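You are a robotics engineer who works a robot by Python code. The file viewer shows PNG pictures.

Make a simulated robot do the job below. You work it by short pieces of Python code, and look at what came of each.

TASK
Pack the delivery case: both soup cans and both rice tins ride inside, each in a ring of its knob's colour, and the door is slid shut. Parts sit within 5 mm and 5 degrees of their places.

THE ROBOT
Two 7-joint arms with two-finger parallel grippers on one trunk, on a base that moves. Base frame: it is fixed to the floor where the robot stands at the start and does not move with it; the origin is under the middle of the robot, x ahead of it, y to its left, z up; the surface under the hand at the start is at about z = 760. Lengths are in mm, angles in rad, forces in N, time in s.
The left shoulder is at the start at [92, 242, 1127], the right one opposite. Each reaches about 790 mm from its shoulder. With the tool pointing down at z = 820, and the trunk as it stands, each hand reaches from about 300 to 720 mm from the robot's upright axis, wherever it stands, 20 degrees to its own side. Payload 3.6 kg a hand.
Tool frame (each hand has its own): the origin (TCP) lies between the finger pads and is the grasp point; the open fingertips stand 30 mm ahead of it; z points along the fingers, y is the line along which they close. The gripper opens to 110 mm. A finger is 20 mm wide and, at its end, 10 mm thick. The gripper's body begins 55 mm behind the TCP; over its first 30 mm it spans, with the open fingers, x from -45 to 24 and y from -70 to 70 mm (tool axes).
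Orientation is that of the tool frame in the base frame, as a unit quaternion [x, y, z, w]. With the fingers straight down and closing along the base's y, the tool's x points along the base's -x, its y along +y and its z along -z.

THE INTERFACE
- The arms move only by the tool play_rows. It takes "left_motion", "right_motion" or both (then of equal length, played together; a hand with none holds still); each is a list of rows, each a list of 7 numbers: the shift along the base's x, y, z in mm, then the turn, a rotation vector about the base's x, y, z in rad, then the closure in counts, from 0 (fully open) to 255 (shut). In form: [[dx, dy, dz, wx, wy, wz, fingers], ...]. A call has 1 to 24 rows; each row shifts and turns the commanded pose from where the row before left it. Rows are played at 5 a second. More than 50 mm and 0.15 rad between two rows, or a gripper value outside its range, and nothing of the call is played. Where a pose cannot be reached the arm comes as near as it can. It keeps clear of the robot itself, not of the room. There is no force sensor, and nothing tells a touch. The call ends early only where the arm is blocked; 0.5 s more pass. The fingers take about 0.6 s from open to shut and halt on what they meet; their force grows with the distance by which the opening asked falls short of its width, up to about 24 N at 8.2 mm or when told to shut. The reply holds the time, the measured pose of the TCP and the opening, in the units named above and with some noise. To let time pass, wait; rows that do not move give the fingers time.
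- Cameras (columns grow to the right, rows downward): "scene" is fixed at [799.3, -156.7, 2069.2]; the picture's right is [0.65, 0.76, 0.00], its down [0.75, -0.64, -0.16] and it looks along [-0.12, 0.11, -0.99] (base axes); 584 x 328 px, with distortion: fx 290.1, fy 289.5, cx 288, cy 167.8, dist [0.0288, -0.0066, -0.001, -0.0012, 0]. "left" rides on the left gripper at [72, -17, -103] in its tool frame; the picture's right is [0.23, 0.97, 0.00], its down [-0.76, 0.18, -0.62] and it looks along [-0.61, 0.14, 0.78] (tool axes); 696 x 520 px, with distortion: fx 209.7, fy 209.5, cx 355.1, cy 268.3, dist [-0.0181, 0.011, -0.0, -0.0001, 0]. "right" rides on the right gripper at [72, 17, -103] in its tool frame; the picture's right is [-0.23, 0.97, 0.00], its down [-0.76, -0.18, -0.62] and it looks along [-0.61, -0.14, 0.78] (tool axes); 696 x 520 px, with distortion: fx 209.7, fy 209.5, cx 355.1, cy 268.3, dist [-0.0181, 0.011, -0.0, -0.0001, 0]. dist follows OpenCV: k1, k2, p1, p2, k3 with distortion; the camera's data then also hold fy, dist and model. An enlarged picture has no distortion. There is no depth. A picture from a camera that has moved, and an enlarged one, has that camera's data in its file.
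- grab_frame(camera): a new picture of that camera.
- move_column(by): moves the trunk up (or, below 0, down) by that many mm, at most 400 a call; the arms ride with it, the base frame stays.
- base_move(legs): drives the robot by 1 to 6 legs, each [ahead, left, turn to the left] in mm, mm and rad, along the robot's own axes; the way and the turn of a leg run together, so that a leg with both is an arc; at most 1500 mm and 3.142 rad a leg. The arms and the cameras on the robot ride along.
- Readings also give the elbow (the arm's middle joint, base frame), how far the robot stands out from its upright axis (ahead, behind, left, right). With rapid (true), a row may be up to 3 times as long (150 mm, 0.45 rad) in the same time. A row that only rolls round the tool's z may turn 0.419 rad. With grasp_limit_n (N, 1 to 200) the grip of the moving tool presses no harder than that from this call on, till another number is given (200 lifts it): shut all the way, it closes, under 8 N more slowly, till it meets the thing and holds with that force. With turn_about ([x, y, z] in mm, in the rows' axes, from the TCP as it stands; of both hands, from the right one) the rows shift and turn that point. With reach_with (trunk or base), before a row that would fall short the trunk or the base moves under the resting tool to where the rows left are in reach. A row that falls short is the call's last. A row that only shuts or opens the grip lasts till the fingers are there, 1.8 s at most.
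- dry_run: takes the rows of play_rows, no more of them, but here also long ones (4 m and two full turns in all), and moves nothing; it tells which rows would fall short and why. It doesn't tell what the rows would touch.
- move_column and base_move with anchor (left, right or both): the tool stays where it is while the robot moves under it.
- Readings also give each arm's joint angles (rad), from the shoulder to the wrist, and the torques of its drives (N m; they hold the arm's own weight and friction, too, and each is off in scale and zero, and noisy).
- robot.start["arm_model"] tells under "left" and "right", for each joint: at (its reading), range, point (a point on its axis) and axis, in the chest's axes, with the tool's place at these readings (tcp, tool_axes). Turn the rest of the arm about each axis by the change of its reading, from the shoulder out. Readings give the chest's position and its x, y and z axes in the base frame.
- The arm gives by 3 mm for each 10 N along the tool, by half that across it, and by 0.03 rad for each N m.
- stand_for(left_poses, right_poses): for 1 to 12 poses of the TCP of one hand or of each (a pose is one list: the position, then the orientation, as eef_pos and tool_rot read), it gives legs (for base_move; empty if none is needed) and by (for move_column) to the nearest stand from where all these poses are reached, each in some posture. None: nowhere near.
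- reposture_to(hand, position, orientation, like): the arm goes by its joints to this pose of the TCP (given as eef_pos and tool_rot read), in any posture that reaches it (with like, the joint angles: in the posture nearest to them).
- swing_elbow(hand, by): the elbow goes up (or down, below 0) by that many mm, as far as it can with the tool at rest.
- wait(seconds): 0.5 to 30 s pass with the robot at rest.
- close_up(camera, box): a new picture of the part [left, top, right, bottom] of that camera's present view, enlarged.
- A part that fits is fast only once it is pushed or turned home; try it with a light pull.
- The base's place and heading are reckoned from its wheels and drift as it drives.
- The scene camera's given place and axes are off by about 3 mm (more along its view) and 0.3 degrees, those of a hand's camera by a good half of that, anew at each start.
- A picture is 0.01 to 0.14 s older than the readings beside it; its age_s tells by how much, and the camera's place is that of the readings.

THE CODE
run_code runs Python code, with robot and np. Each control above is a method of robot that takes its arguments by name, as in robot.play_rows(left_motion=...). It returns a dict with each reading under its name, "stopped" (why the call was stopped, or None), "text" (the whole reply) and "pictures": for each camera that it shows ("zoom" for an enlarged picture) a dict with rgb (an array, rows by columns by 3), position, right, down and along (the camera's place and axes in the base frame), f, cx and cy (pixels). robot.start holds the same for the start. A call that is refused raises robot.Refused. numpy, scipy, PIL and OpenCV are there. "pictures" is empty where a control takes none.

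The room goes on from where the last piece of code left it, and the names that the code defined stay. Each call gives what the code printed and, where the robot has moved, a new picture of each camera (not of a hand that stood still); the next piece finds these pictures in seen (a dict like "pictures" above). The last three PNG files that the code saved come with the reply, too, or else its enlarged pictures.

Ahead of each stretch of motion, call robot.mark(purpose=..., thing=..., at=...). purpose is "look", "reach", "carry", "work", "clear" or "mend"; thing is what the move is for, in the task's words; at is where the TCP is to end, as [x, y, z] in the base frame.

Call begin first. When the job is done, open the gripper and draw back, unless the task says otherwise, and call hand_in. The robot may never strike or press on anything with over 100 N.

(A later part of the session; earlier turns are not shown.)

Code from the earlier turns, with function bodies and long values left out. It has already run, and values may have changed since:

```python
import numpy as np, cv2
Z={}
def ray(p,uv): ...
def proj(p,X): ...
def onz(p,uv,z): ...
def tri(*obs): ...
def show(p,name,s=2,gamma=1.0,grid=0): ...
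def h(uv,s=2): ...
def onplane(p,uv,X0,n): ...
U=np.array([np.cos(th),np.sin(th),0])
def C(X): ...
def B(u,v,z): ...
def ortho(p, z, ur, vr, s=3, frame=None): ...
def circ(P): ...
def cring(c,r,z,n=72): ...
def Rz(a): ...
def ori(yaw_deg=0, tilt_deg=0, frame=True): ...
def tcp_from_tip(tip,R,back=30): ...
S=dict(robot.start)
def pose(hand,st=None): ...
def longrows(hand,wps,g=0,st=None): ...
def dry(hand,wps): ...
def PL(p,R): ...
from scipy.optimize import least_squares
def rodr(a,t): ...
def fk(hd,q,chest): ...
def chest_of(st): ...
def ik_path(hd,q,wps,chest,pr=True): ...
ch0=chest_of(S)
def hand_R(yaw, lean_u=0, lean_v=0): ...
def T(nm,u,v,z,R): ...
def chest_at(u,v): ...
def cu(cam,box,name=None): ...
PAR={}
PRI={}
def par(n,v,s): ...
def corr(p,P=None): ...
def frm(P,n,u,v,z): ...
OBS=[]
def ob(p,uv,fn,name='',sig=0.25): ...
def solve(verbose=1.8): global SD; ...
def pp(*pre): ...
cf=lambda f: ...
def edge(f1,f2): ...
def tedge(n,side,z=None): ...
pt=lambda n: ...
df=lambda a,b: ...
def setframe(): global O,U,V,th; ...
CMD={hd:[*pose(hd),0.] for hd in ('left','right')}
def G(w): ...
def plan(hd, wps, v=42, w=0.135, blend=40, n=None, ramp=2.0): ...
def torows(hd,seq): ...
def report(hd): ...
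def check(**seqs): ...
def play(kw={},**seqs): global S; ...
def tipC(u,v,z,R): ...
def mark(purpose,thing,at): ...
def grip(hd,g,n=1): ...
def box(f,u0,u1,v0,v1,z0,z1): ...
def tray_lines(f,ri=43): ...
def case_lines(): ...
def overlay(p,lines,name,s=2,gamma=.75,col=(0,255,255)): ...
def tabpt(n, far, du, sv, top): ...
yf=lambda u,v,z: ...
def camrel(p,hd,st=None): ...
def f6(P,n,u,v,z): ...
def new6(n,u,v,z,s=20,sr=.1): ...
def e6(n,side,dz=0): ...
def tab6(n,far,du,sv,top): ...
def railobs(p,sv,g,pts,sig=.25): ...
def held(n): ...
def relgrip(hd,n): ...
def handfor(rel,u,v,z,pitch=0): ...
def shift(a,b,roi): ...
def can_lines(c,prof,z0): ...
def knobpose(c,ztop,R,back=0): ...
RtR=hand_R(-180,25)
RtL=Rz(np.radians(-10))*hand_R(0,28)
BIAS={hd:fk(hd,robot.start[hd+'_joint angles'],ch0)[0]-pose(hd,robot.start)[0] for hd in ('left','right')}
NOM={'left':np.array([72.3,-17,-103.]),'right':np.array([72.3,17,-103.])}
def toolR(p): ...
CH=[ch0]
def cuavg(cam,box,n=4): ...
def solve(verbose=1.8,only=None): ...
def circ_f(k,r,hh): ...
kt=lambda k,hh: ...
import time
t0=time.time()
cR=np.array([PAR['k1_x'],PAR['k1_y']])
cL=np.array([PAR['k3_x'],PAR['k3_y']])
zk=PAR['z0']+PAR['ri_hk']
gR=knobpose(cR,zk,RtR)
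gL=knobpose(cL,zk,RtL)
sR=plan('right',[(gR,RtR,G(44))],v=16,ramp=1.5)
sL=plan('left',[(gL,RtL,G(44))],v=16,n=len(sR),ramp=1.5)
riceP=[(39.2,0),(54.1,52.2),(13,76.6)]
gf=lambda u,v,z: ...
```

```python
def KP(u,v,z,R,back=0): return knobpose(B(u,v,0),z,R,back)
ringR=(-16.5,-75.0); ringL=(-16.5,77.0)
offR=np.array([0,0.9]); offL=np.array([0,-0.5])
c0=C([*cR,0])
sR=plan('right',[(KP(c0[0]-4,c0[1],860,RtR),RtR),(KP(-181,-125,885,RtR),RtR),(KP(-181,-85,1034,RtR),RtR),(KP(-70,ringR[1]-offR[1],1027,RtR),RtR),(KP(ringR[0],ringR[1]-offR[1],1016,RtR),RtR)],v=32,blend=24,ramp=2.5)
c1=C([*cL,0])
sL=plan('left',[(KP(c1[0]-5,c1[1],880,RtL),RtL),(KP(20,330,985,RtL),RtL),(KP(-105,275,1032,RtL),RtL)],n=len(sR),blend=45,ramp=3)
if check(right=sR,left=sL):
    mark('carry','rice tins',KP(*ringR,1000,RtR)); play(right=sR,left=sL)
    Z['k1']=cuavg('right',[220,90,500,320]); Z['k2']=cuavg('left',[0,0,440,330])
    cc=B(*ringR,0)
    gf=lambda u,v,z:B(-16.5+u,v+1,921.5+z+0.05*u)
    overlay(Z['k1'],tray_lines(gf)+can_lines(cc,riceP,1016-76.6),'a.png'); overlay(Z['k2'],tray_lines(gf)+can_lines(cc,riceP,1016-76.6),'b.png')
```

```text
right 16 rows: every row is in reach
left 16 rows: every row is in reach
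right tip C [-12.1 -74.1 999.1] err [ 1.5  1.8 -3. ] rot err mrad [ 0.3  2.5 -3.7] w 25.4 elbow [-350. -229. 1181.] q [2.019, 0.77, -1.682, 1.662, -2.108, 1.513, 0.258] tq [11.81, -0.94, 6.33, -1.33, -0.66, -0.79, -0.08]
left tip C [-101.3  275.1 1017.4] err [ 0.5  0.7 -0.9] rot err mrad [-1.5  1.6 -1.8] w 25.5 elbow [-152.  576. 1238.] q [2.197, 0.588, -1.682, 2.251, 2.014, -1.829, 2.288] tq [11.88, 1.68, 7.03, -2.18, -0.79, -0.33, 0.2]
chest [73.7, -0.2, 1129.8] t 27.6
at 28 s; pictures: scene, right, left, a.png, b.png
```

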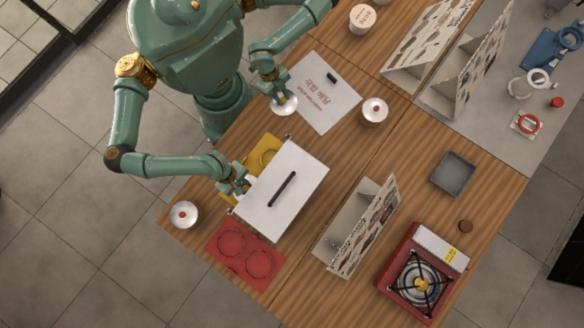

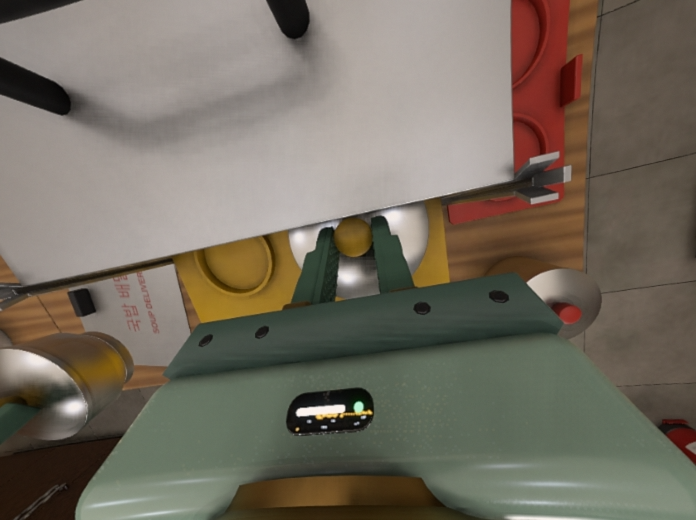

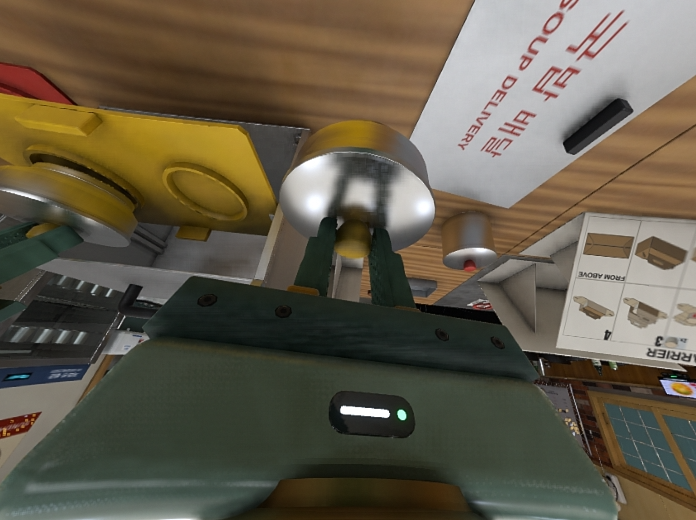

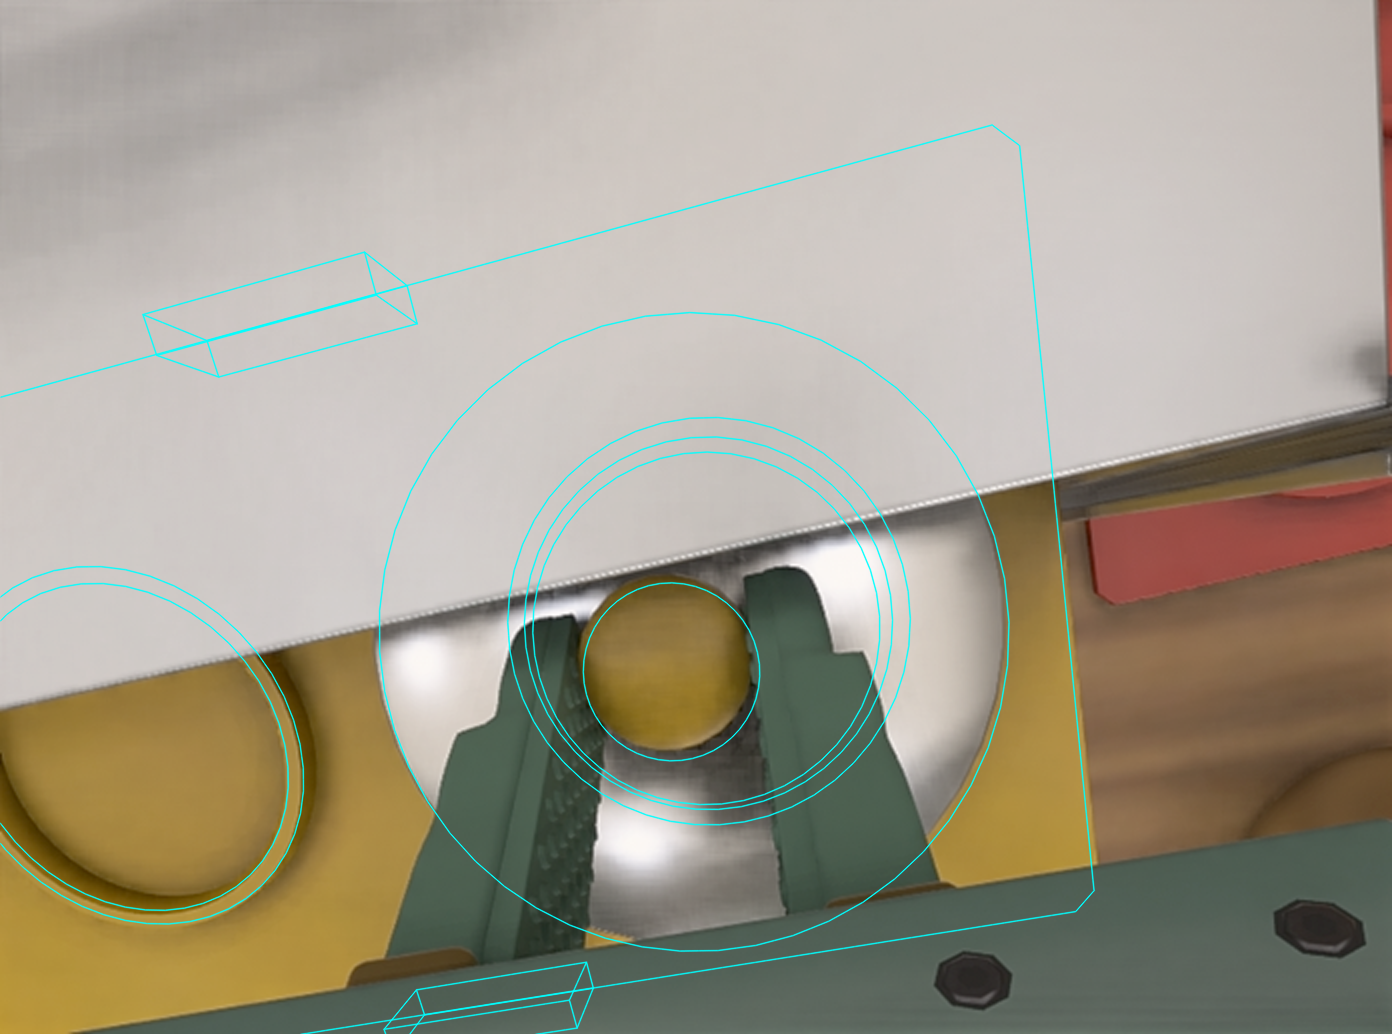

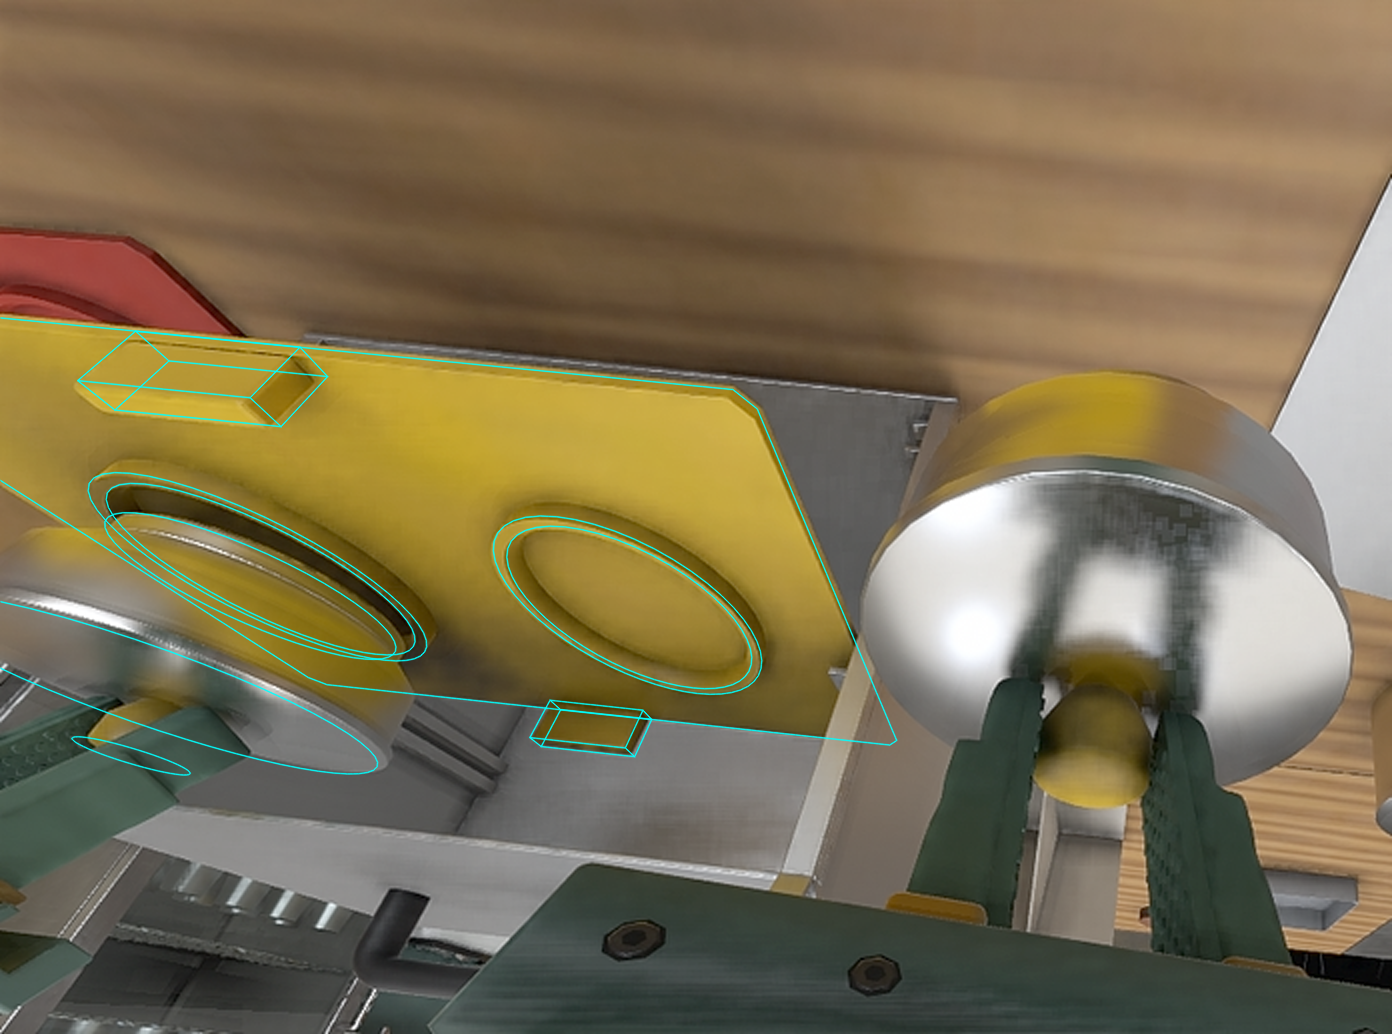

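```python
pR=KP(ringR[0]-1.3,ringR[1]-offR[1]-0.9,1000,RtR)
sR=plan('right',[(pR,RtR)],v=7,ramp=1.2)
mark('carry','right rice tin',pR); play(right=sR)
Z['k3']=cuavg('left',[0,110,170,260]); overlay(Z['k3'],tray_lines(gf)+can_lines(cc,riceP,922),'b.png')
```

```text
right tip C [-15.2 -76.6 986.9] err [-0.4  0.2  0.7] rot err mrad [ 2.5 -3.6 -1.3] w 25.4 elbow [-352. -231. 1177.] q [1.991, 0.787, -1.684, 1.686, -2.126, 1.485, 0.281] tq [9.77, -0.54, 4.41, -1.67, -0.54, -0.36, -0.15]
chest [73.4, -0.5, 1131.4] t 28.8
at 29 s; pictures: scene, right, b.png
```

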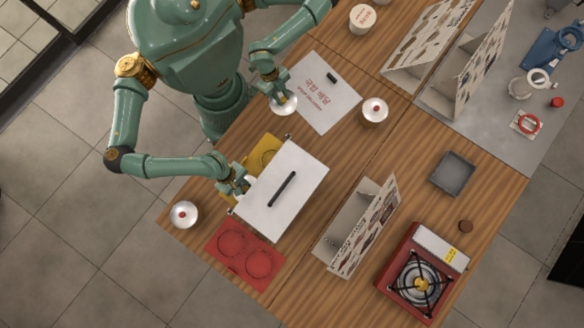

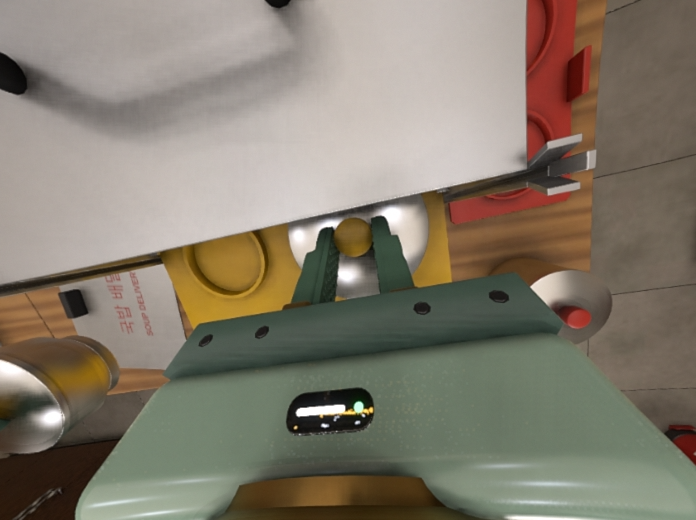

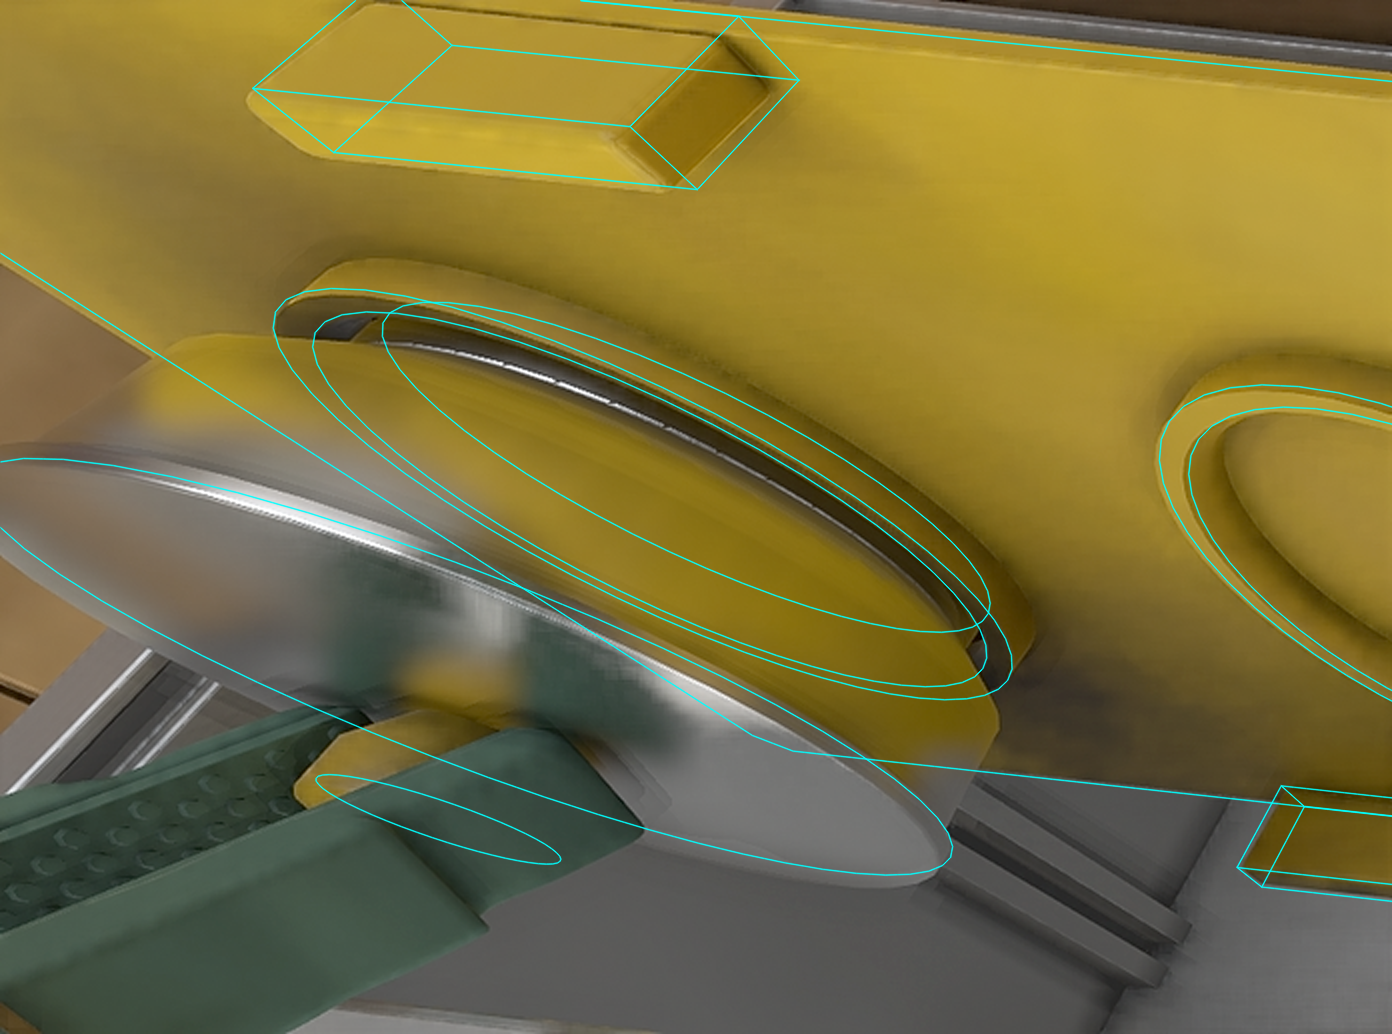

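```python
def check2(**seqs):
    N=max(len(s) for s in seqs.values()); seqs={k:list(s)+[s[-1]]*(N-len(s)) for k,s in seqs.items()}
    idx=sorted(set(np.linspace(0,N-1,min(24,N)).round().astype(int)))
    t=robot.dry_run(**{k+'_motion':torows(k,[s[i] for i in idx]) for k,s in seqs.items()})['text']; print(N,'rows:',t); return t.startswith('every row')
p0=CMD['right'][0]
Rw=hand_R(-180,22)
wait_R=tipC(-100,-235,1030,Rw)
mark('clear','right rice tin',wait_R)
play(right=[(p0,RtR,G(36)),(p0,RtR,G(46))])
sR=plan('right',[(p0-45*RtR.apply([0,0,1]),RtR,G(46)),(wait_R,Rw,G(46))],v=32,blend=22)
sL=plan('left',[(KP(-112,150,1034,RtL),RtL),(KP(-75,ringL[1]-offL[1],1028,RtL),RtL),(KP(ringL[0]-.5,ringL[1]-offL[1],1016,RtL),RtL)],v=30,blend=30,ramp=2.5)
sL=[(CMD['left'][0],RtL,255)]*2+sL
if check2(right=sR,left=sL):
    mark('carry','left rice tin',KP(*ringL,1000,RtL)); play(right=sR,left=sL)
    cc2=B(*ringL,0)
    L=tray_lines(gf)+can_lines(cc2,riceP,1016-76.6)
    Z['m1']=cuavg('left',[200,60,520,300]); overlay(Z['m1'],L,'a.png')
    Z['m2']=cuavg('right',[0,0,400,300]); overlay(Z['m2'],L+can_lines(cc,riceP,921.5),'b.png')
```

```text
right tip C [-15.8 -75.2 986.8] err [-0.9  1.6  0.7] rot err mrad [-0.3  0.   0.4] w 46.3 elbow [-352. -231. 1177.] q [1.991, 0.785, -1.686, 1.684, -2.124, 1.489, 0.276] tq [9.65, -2.29, 4.72, -1.51, -0.38, -0.24, -0.14]
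chest [73.5, -0.6, 1131.3] t 29.7
14 rows: every row is in reach
right tip C [-101.4 -235.6 1028.9] err [-1.3 -0.6 -1. ] rot err mrad [-1.1  3.3  1.5] w 46.6 elbow [-464. -284. 1179.] q [2.161, 1.168, -1.728, 1.667, -2.007, 1.658, -0.222] tq [8.91, -5.94, 5.66, -1.11, -0.17, -0.35, -0.14]
left tip C [ -14.6   75.7 1002.7] err [-0.8 -1.2  0.4] rot err mrad [-1.5  1.6 -1.8] w 25.5 elbow [-147.  384. 1202.] q [2.018, -0.031, -1.651, 1.328, 1.89, -1.766, 1.974] tq [16.34, 3.16, 7.12, -1.23, -0.84, -0.14, 0.19]
chest [73.9, -0.6, 1128.6] t 33.0
note: fk vs cmd [-0.5 -0.1  4.3] fk vs reported [0.  0.9 3.3]
note: fk vs cmd [-1.6  1.2  2.9] fk vs reported [-0.1 -1.   3.3]
at 33 s; pictures: scene, right, left, a.png, b.png
```

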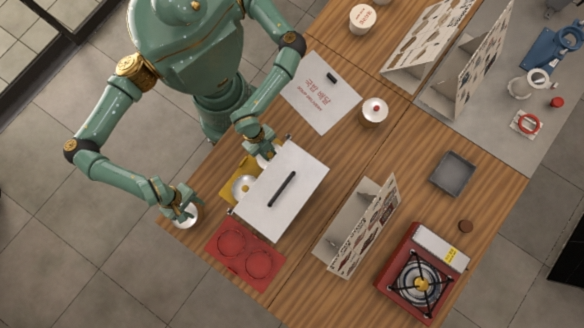

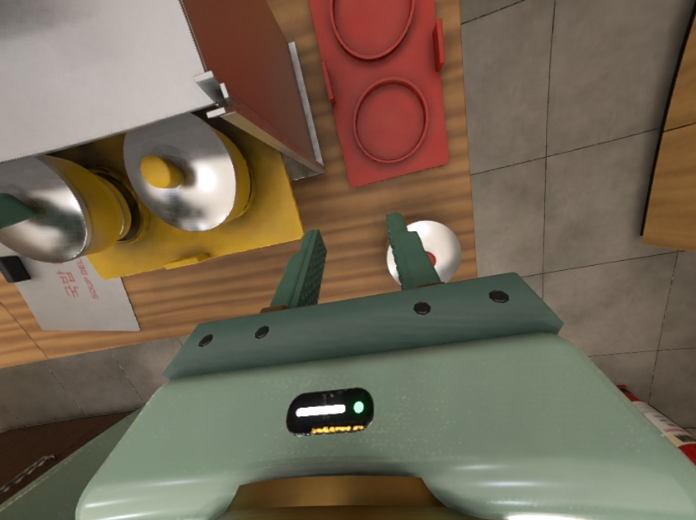

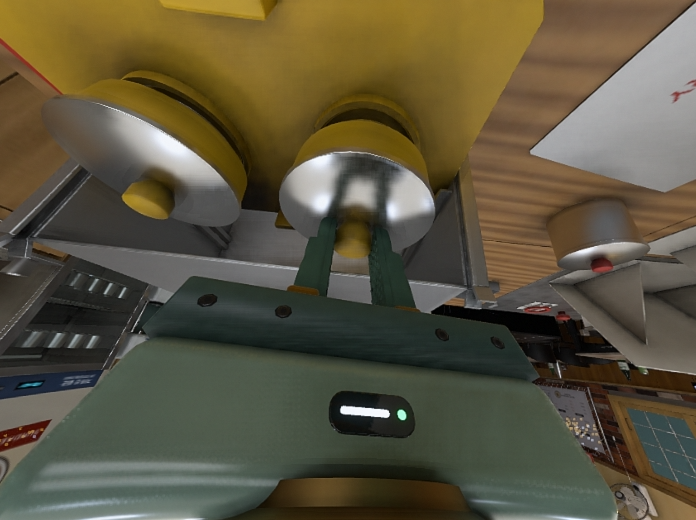

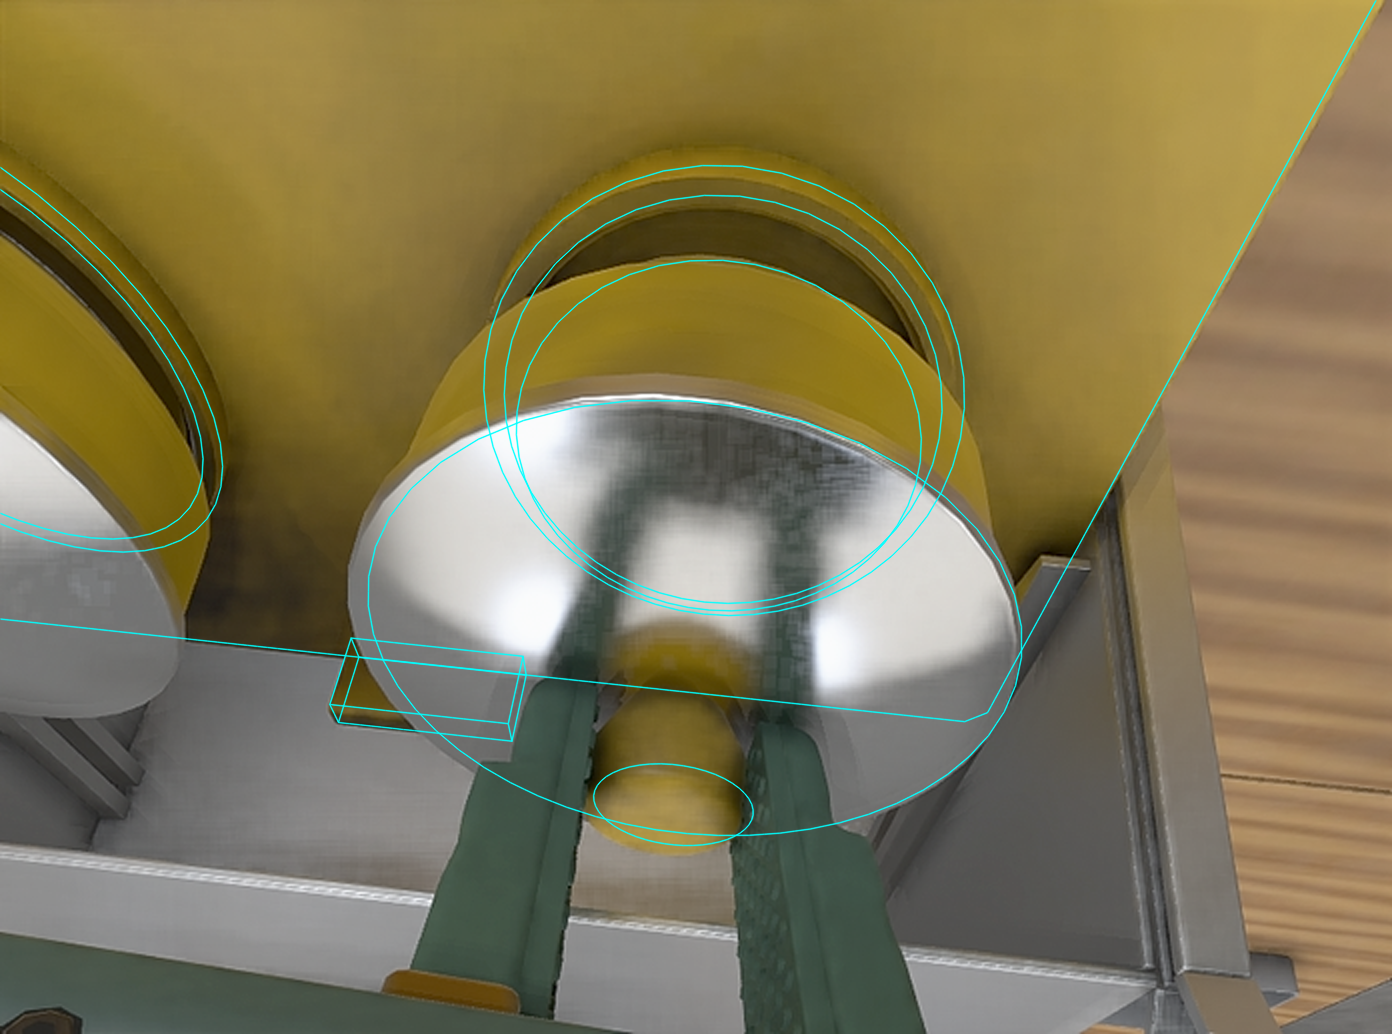

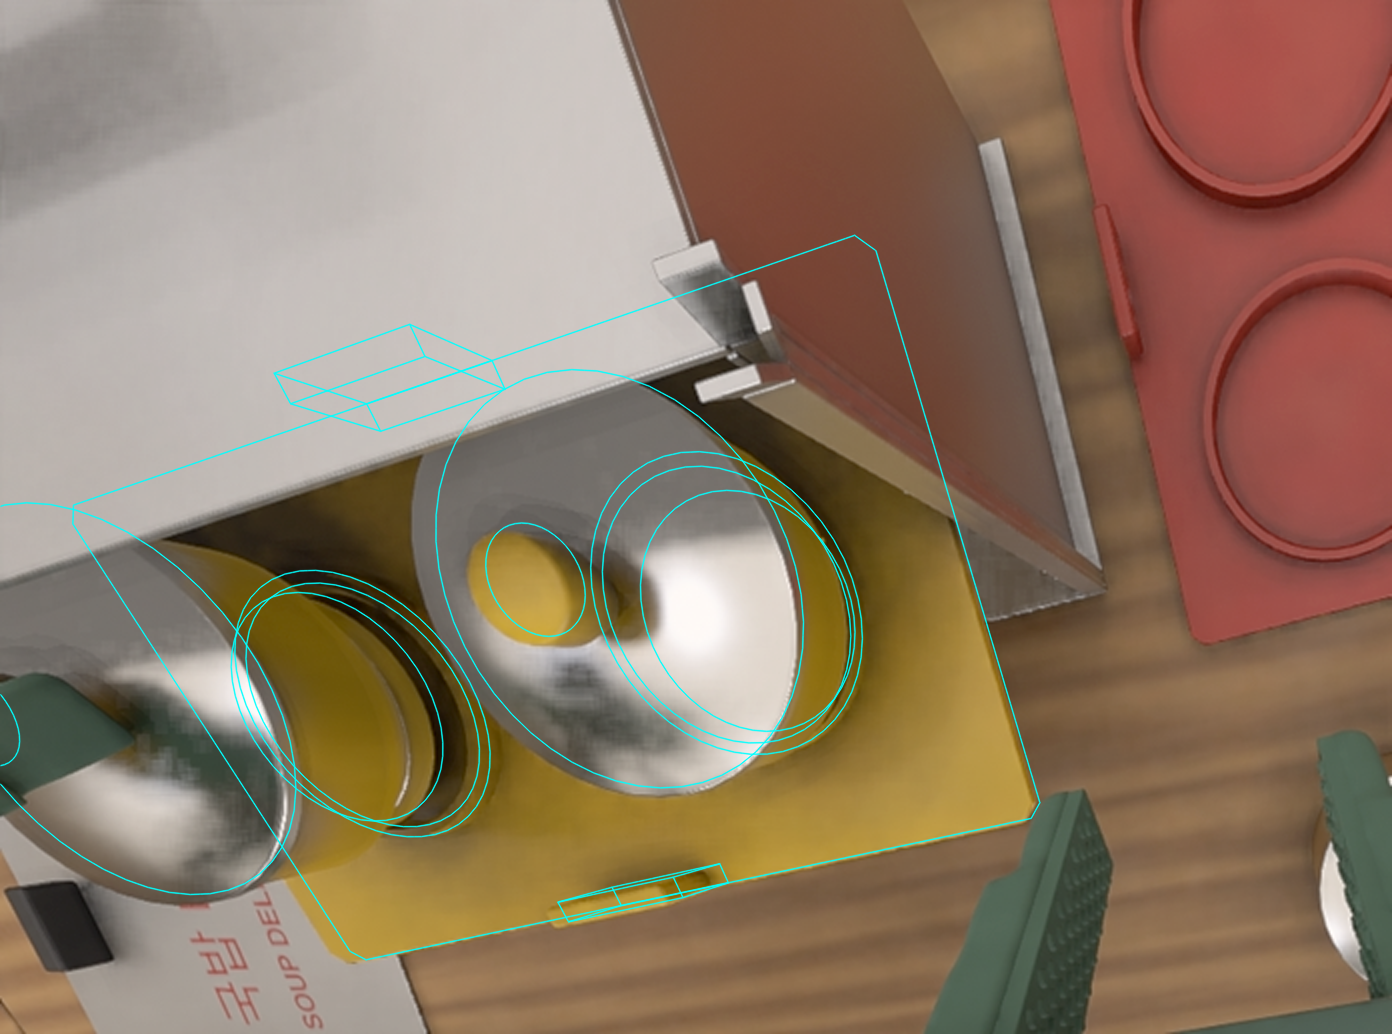

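```python
def cuavg(cam,box,n=4):
    ps=[cu(cam,box) for i in range(n)]
    p=dict(ps[0]); p['rgb']=np.mean([q['rgb'].astype(float) for q in ps],0).astype(np.uint8)
    if cam!='scene':
        t,Rm,_,_=fk(cam,S[cam+'_joint angles'],chest_of(S)); Rt_=toolR(p)
        a=t+Rt_@NOM[cam]; b=CMD[cam][0]+Rt_@NOM[cam]; p['rep']=p['position']
        if np.linalg.norm(a-b)<3: p['position']=.45*a+.35*b+.2*p['rep']
        else: p['position']=.6*a+.4*p['rep']; print('note: fk vs cmd',a-b,'fk vs reported',a-p['rep'])
    return p
Z['m1']=cuavg('left',[200,60,520,300]); Z['m2']=cuavg('right',[0,0,400,300])
q=corr(Z['m1'])
def fitc(q,pts,r,z,c0,slope=0):
    def f(c):
        X=cring(c,r,z,361); X[:,2]+=slope*((X[:,:2]-c)@U[:2]); uv=proj(q,X)
        return [np.min(np.linalg.norm(uv-np.array(h(t)),axis=1))*np.sign(np.linalg.norm(np.array(h(t))-uv.mean(0))-np.linalg.norm(uv[np.argmin(np.linalg.norm(uv-np.array(h(t)),axis=1))]-uv.mean(0))) for t in pts]
    s=least_squares(f,np.array(c0[:2]),diff_step=1e-3,x_scale=1); return C([*s.x,z]),s.fun
print('ring',fitc(q,[(715,207),(560,272),(600,238),(850,258),(915,345)],43,931.5,cc2,.05))
print('lid',fitc(q,[(349,590),(660,395),(1017,640),(450,450),(900,466),(900,805)],54.1,1016-24.4,cc2))
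print('lid',fitc(q,[(349,590),(660,395),(1017,640),(450,450),(900,466),(900,805)],54.1,1016-24.4+1.5,cc2))
overlay(Z['m1'],L,'a.png')
```

```text
ring (array([-15.4,  75.7, 931.5]), array([ 2.3, -2.4, -0.1,  0.6, -1.9]))
lid (array([-18.5,  75.4, 991.6]), array([ 1.2,  1.6, -0.6, -3. ,  1.3,  0.5]))
lid (array([-19.6,  75.5, 993.1]), array([-1.2,  1.5, -2.5, -3.4,  1.8, -1.9]))
at 33 s; pictures: a.png
```

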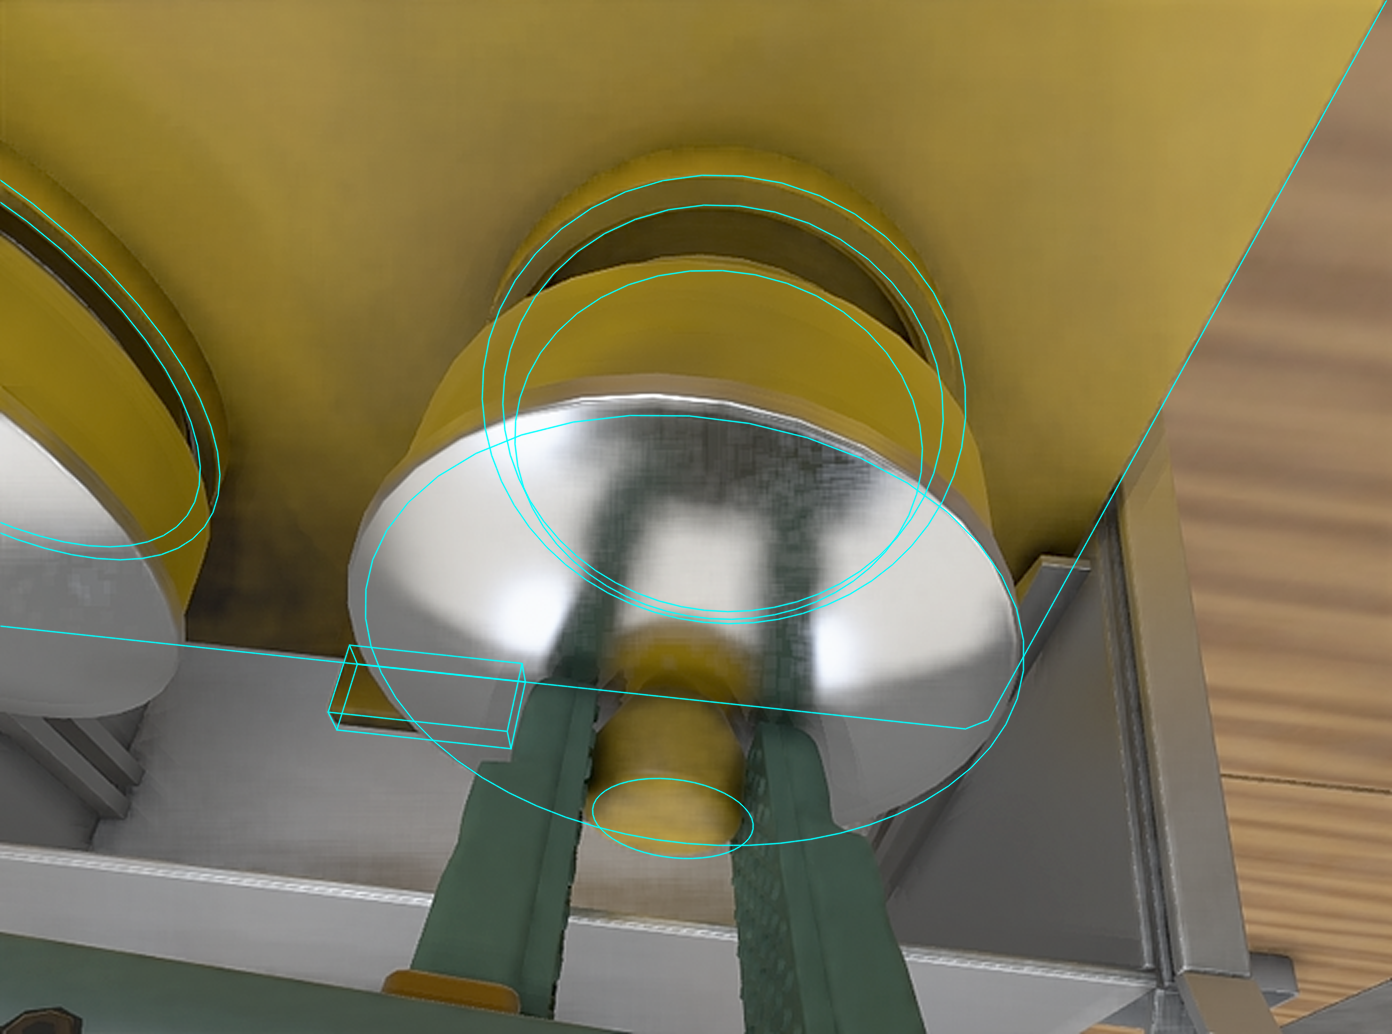

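```python
p1=KP(ringL[0]-.5+1.9,ringL[1]-offL[1]+.7,1012,RtL); pL=KP(ringL[0]-.5+1.9,ringL[1]-offL[1]+.7,999.7,RtL)
sL=plan('left',[(p1,RtL),(pL,RtL)],v=6,ramp=1.2,blend=2)
play(left=sL)
Z['m3']=cuavg('right',[0,110,260,300]); overlay(Z['m3'],tray_lines(gf)+can_lines(cc2,riceP,922),'b.png')
Z['m4']=cuavg('left',[200,60,520,300]); overlay(Z['m4'],tray_lines(gf)+can_lines(cc2,riceP,922),'a.png')
```

```text
left tip C [-13.4  78.2 988.7] err [-1.6  0.7  2.7] rot err mrad [-1.4 -2.3 -1.8] w 25.5 elbow [-144.  387. 1189.] q [1.991, -0.026, -1.665, 1.34, 1.852, -1.742, 1.977] tq [14.92, 2.65, 5.87, -1.07, -0.33, -0.19, 0.28]
chest [74.3, -0.3, 1129.4] t 34.1
note: fk vs cmd [-0.6 -0.7  2.9] fk vs reported [-0.1 -0.9 -0.1]
at 34 s; pictures: scene, left, b.png, a.png
```

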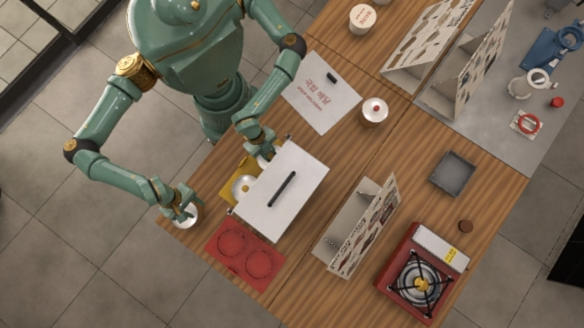

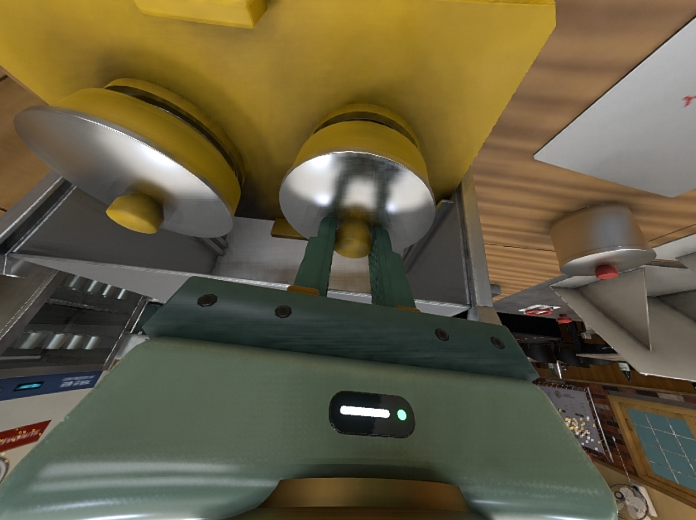

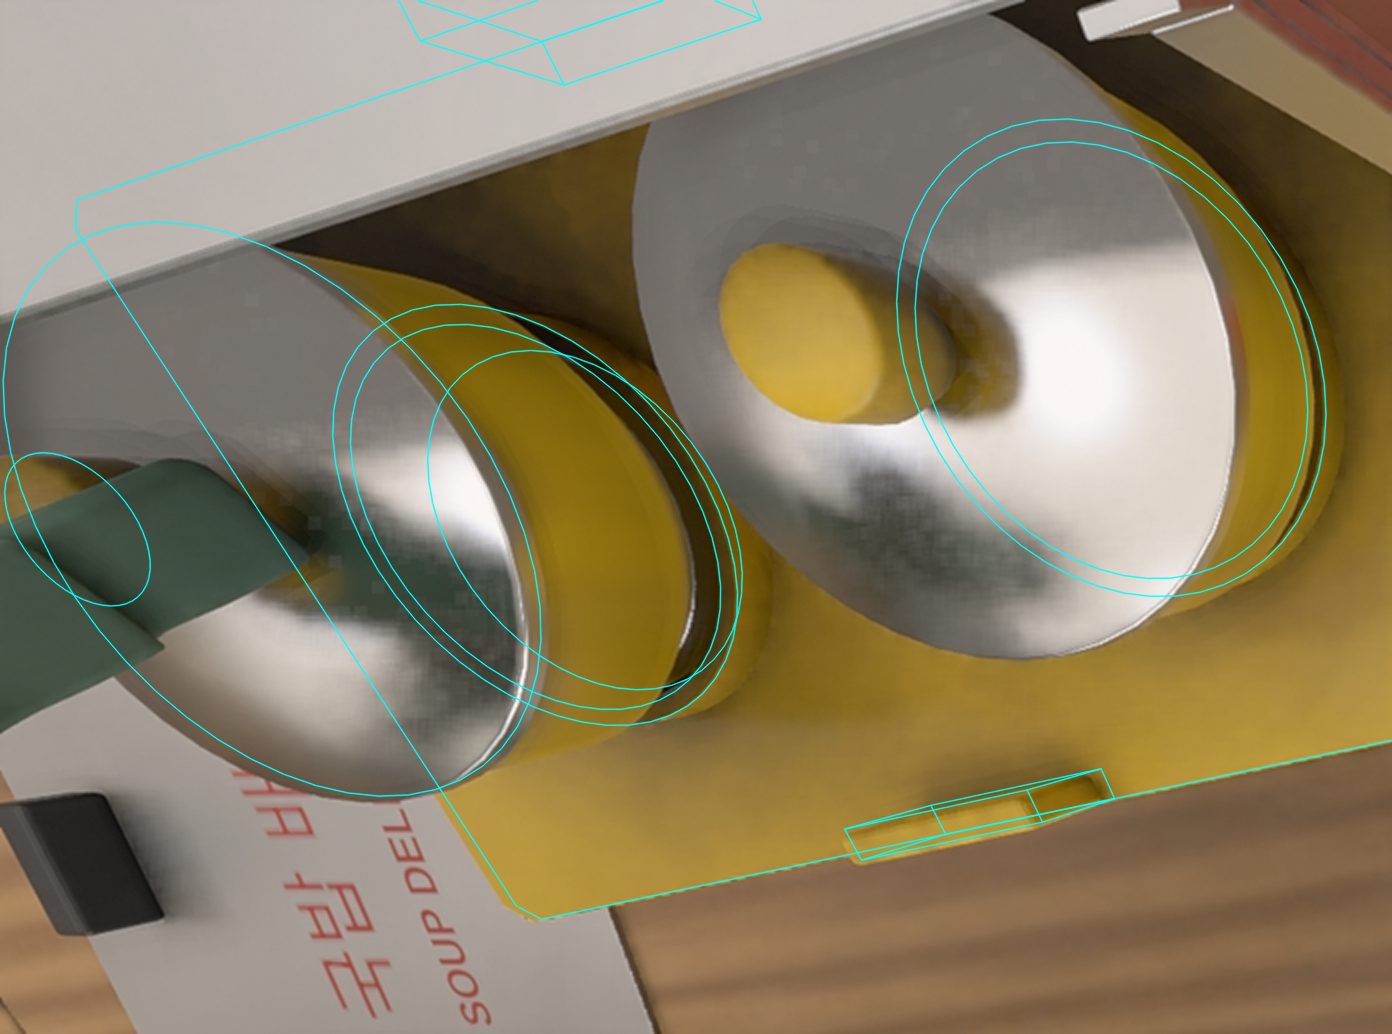

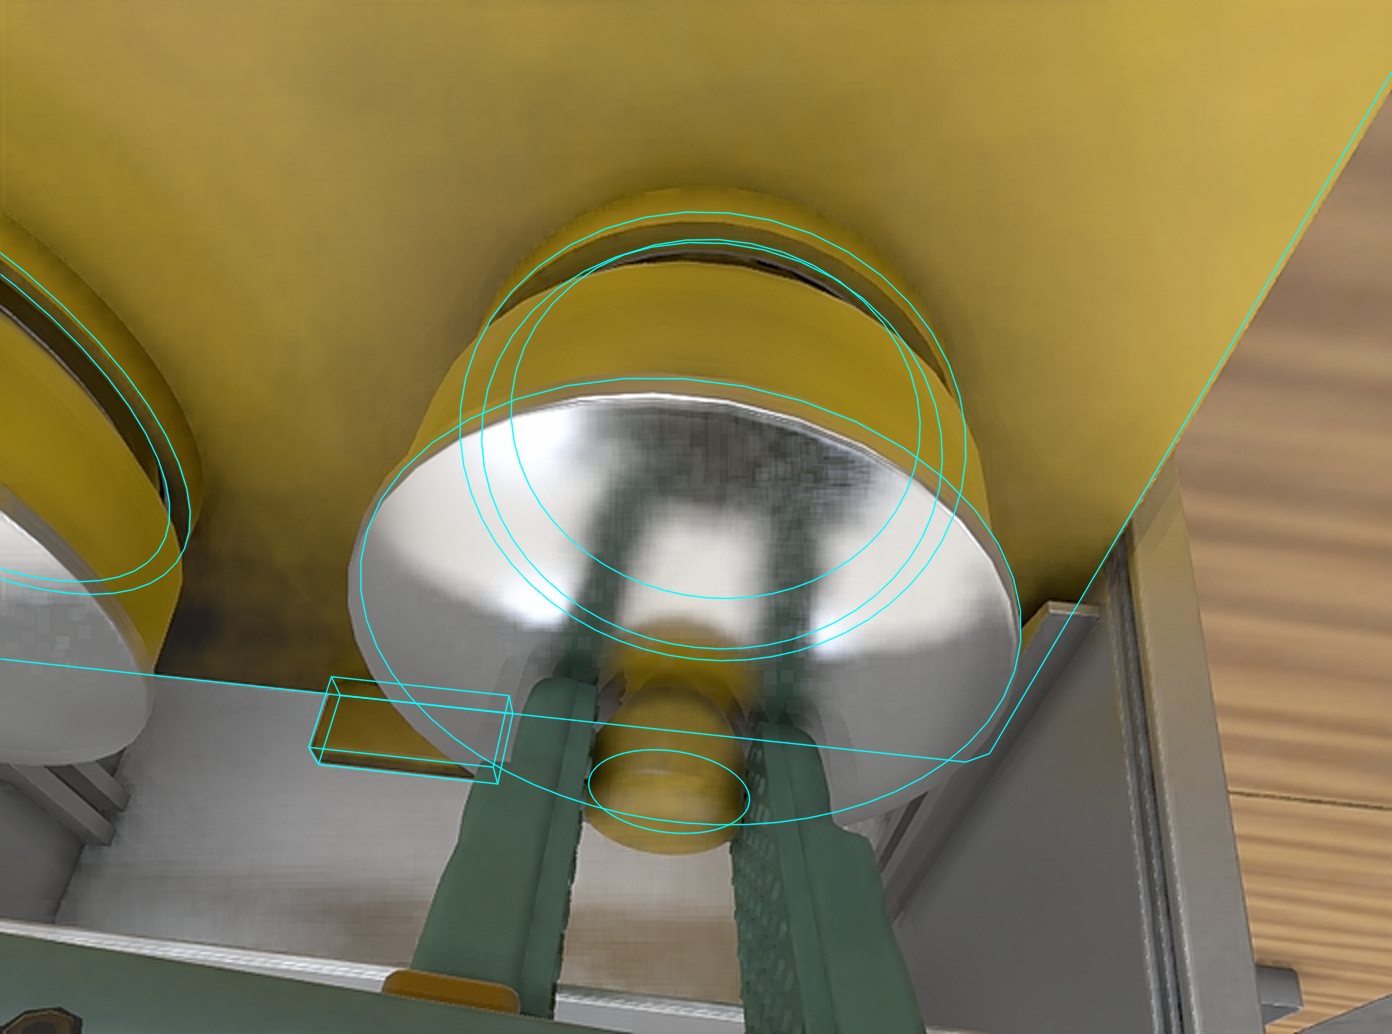

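```python
p0=CMD['left'][0]
mark('clear','left rice tin',p0-50*RtL.apply([0,0,1]))
play(left=[(p0,RtL,G(36)),(p0,RtL,G(46))])
Rp=Rz(np.radians(-6))*hand_R(0,42)
def pushpose(R,u,v,z):
    # the leading edge of the closed fingertips at (u,v,z)
    x=R.apply([1,0,0]); x=x if x@U>0 else -x
    return B(u,v,z)-10*x-30*R.apply([0,0,1])
sL=plan('left',[(p0-50*RtL.apply([0,0,1]),RtL,G(46)),(pushpose(Rp,-125,20,985),Rp,255),(pushpose(Rp,-122,-2,928),Rp,255)],v=28,blend=22)
dry('left',[(w[0],w[1]) for w in sL[::2]]+[(sL[-1][0],Rp),(pushpose(Rp,8,-2,934),Rp)])
if check(left=sL):
    mark('reach','yellow tray',sL[-1][0]); play(left=sL)
    Z['n1']=cuavg('left',[150,100,560,400]); overlay(Z['n1'],tray_lines(gf),'a.png')
    Z['n2']=cuavg('right',[0,0,400,300]); overlay(Z['n2'],tray_lines(gf)+case_lines()[:17],'b.png')
```

```text
left tip C [-12.9  76.5 988.3] err [-1.1 -1.2  2.3] rot err mrad [ 2.5 -2.2 -0.8] w 46.3 elbow [-146.  383. 1190.] q [1.991, -0.026, -1.667, 1.342, 1.852, -1.744, 1.981] tq [14.79, 2.46, 5.9, -0.54, -0.4, 0.02, 0.26]
chest [74.6, -0.3, 1129.3] t 35.1
every row is in reach
left 11 rows: every row is in reach
left tip C [-130.9   -3.1  921.3] err [-1.5 -1.9 -0. ] rot err mrad [-1.   1.4  1.5] w 0.1 elbow [-198.  282. 1166.] q [1.953, -0.412, -1.852, 1.381, 1.689, -1.838, 2.562] tq [11.55, 3.83, 5.65, -0.53, -0.71, -0.3, 0.22]
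chest [74.3, -1.1, 1131.0] t 37.8
at 38 s; pictures: scene, left, a.png, b.png
```

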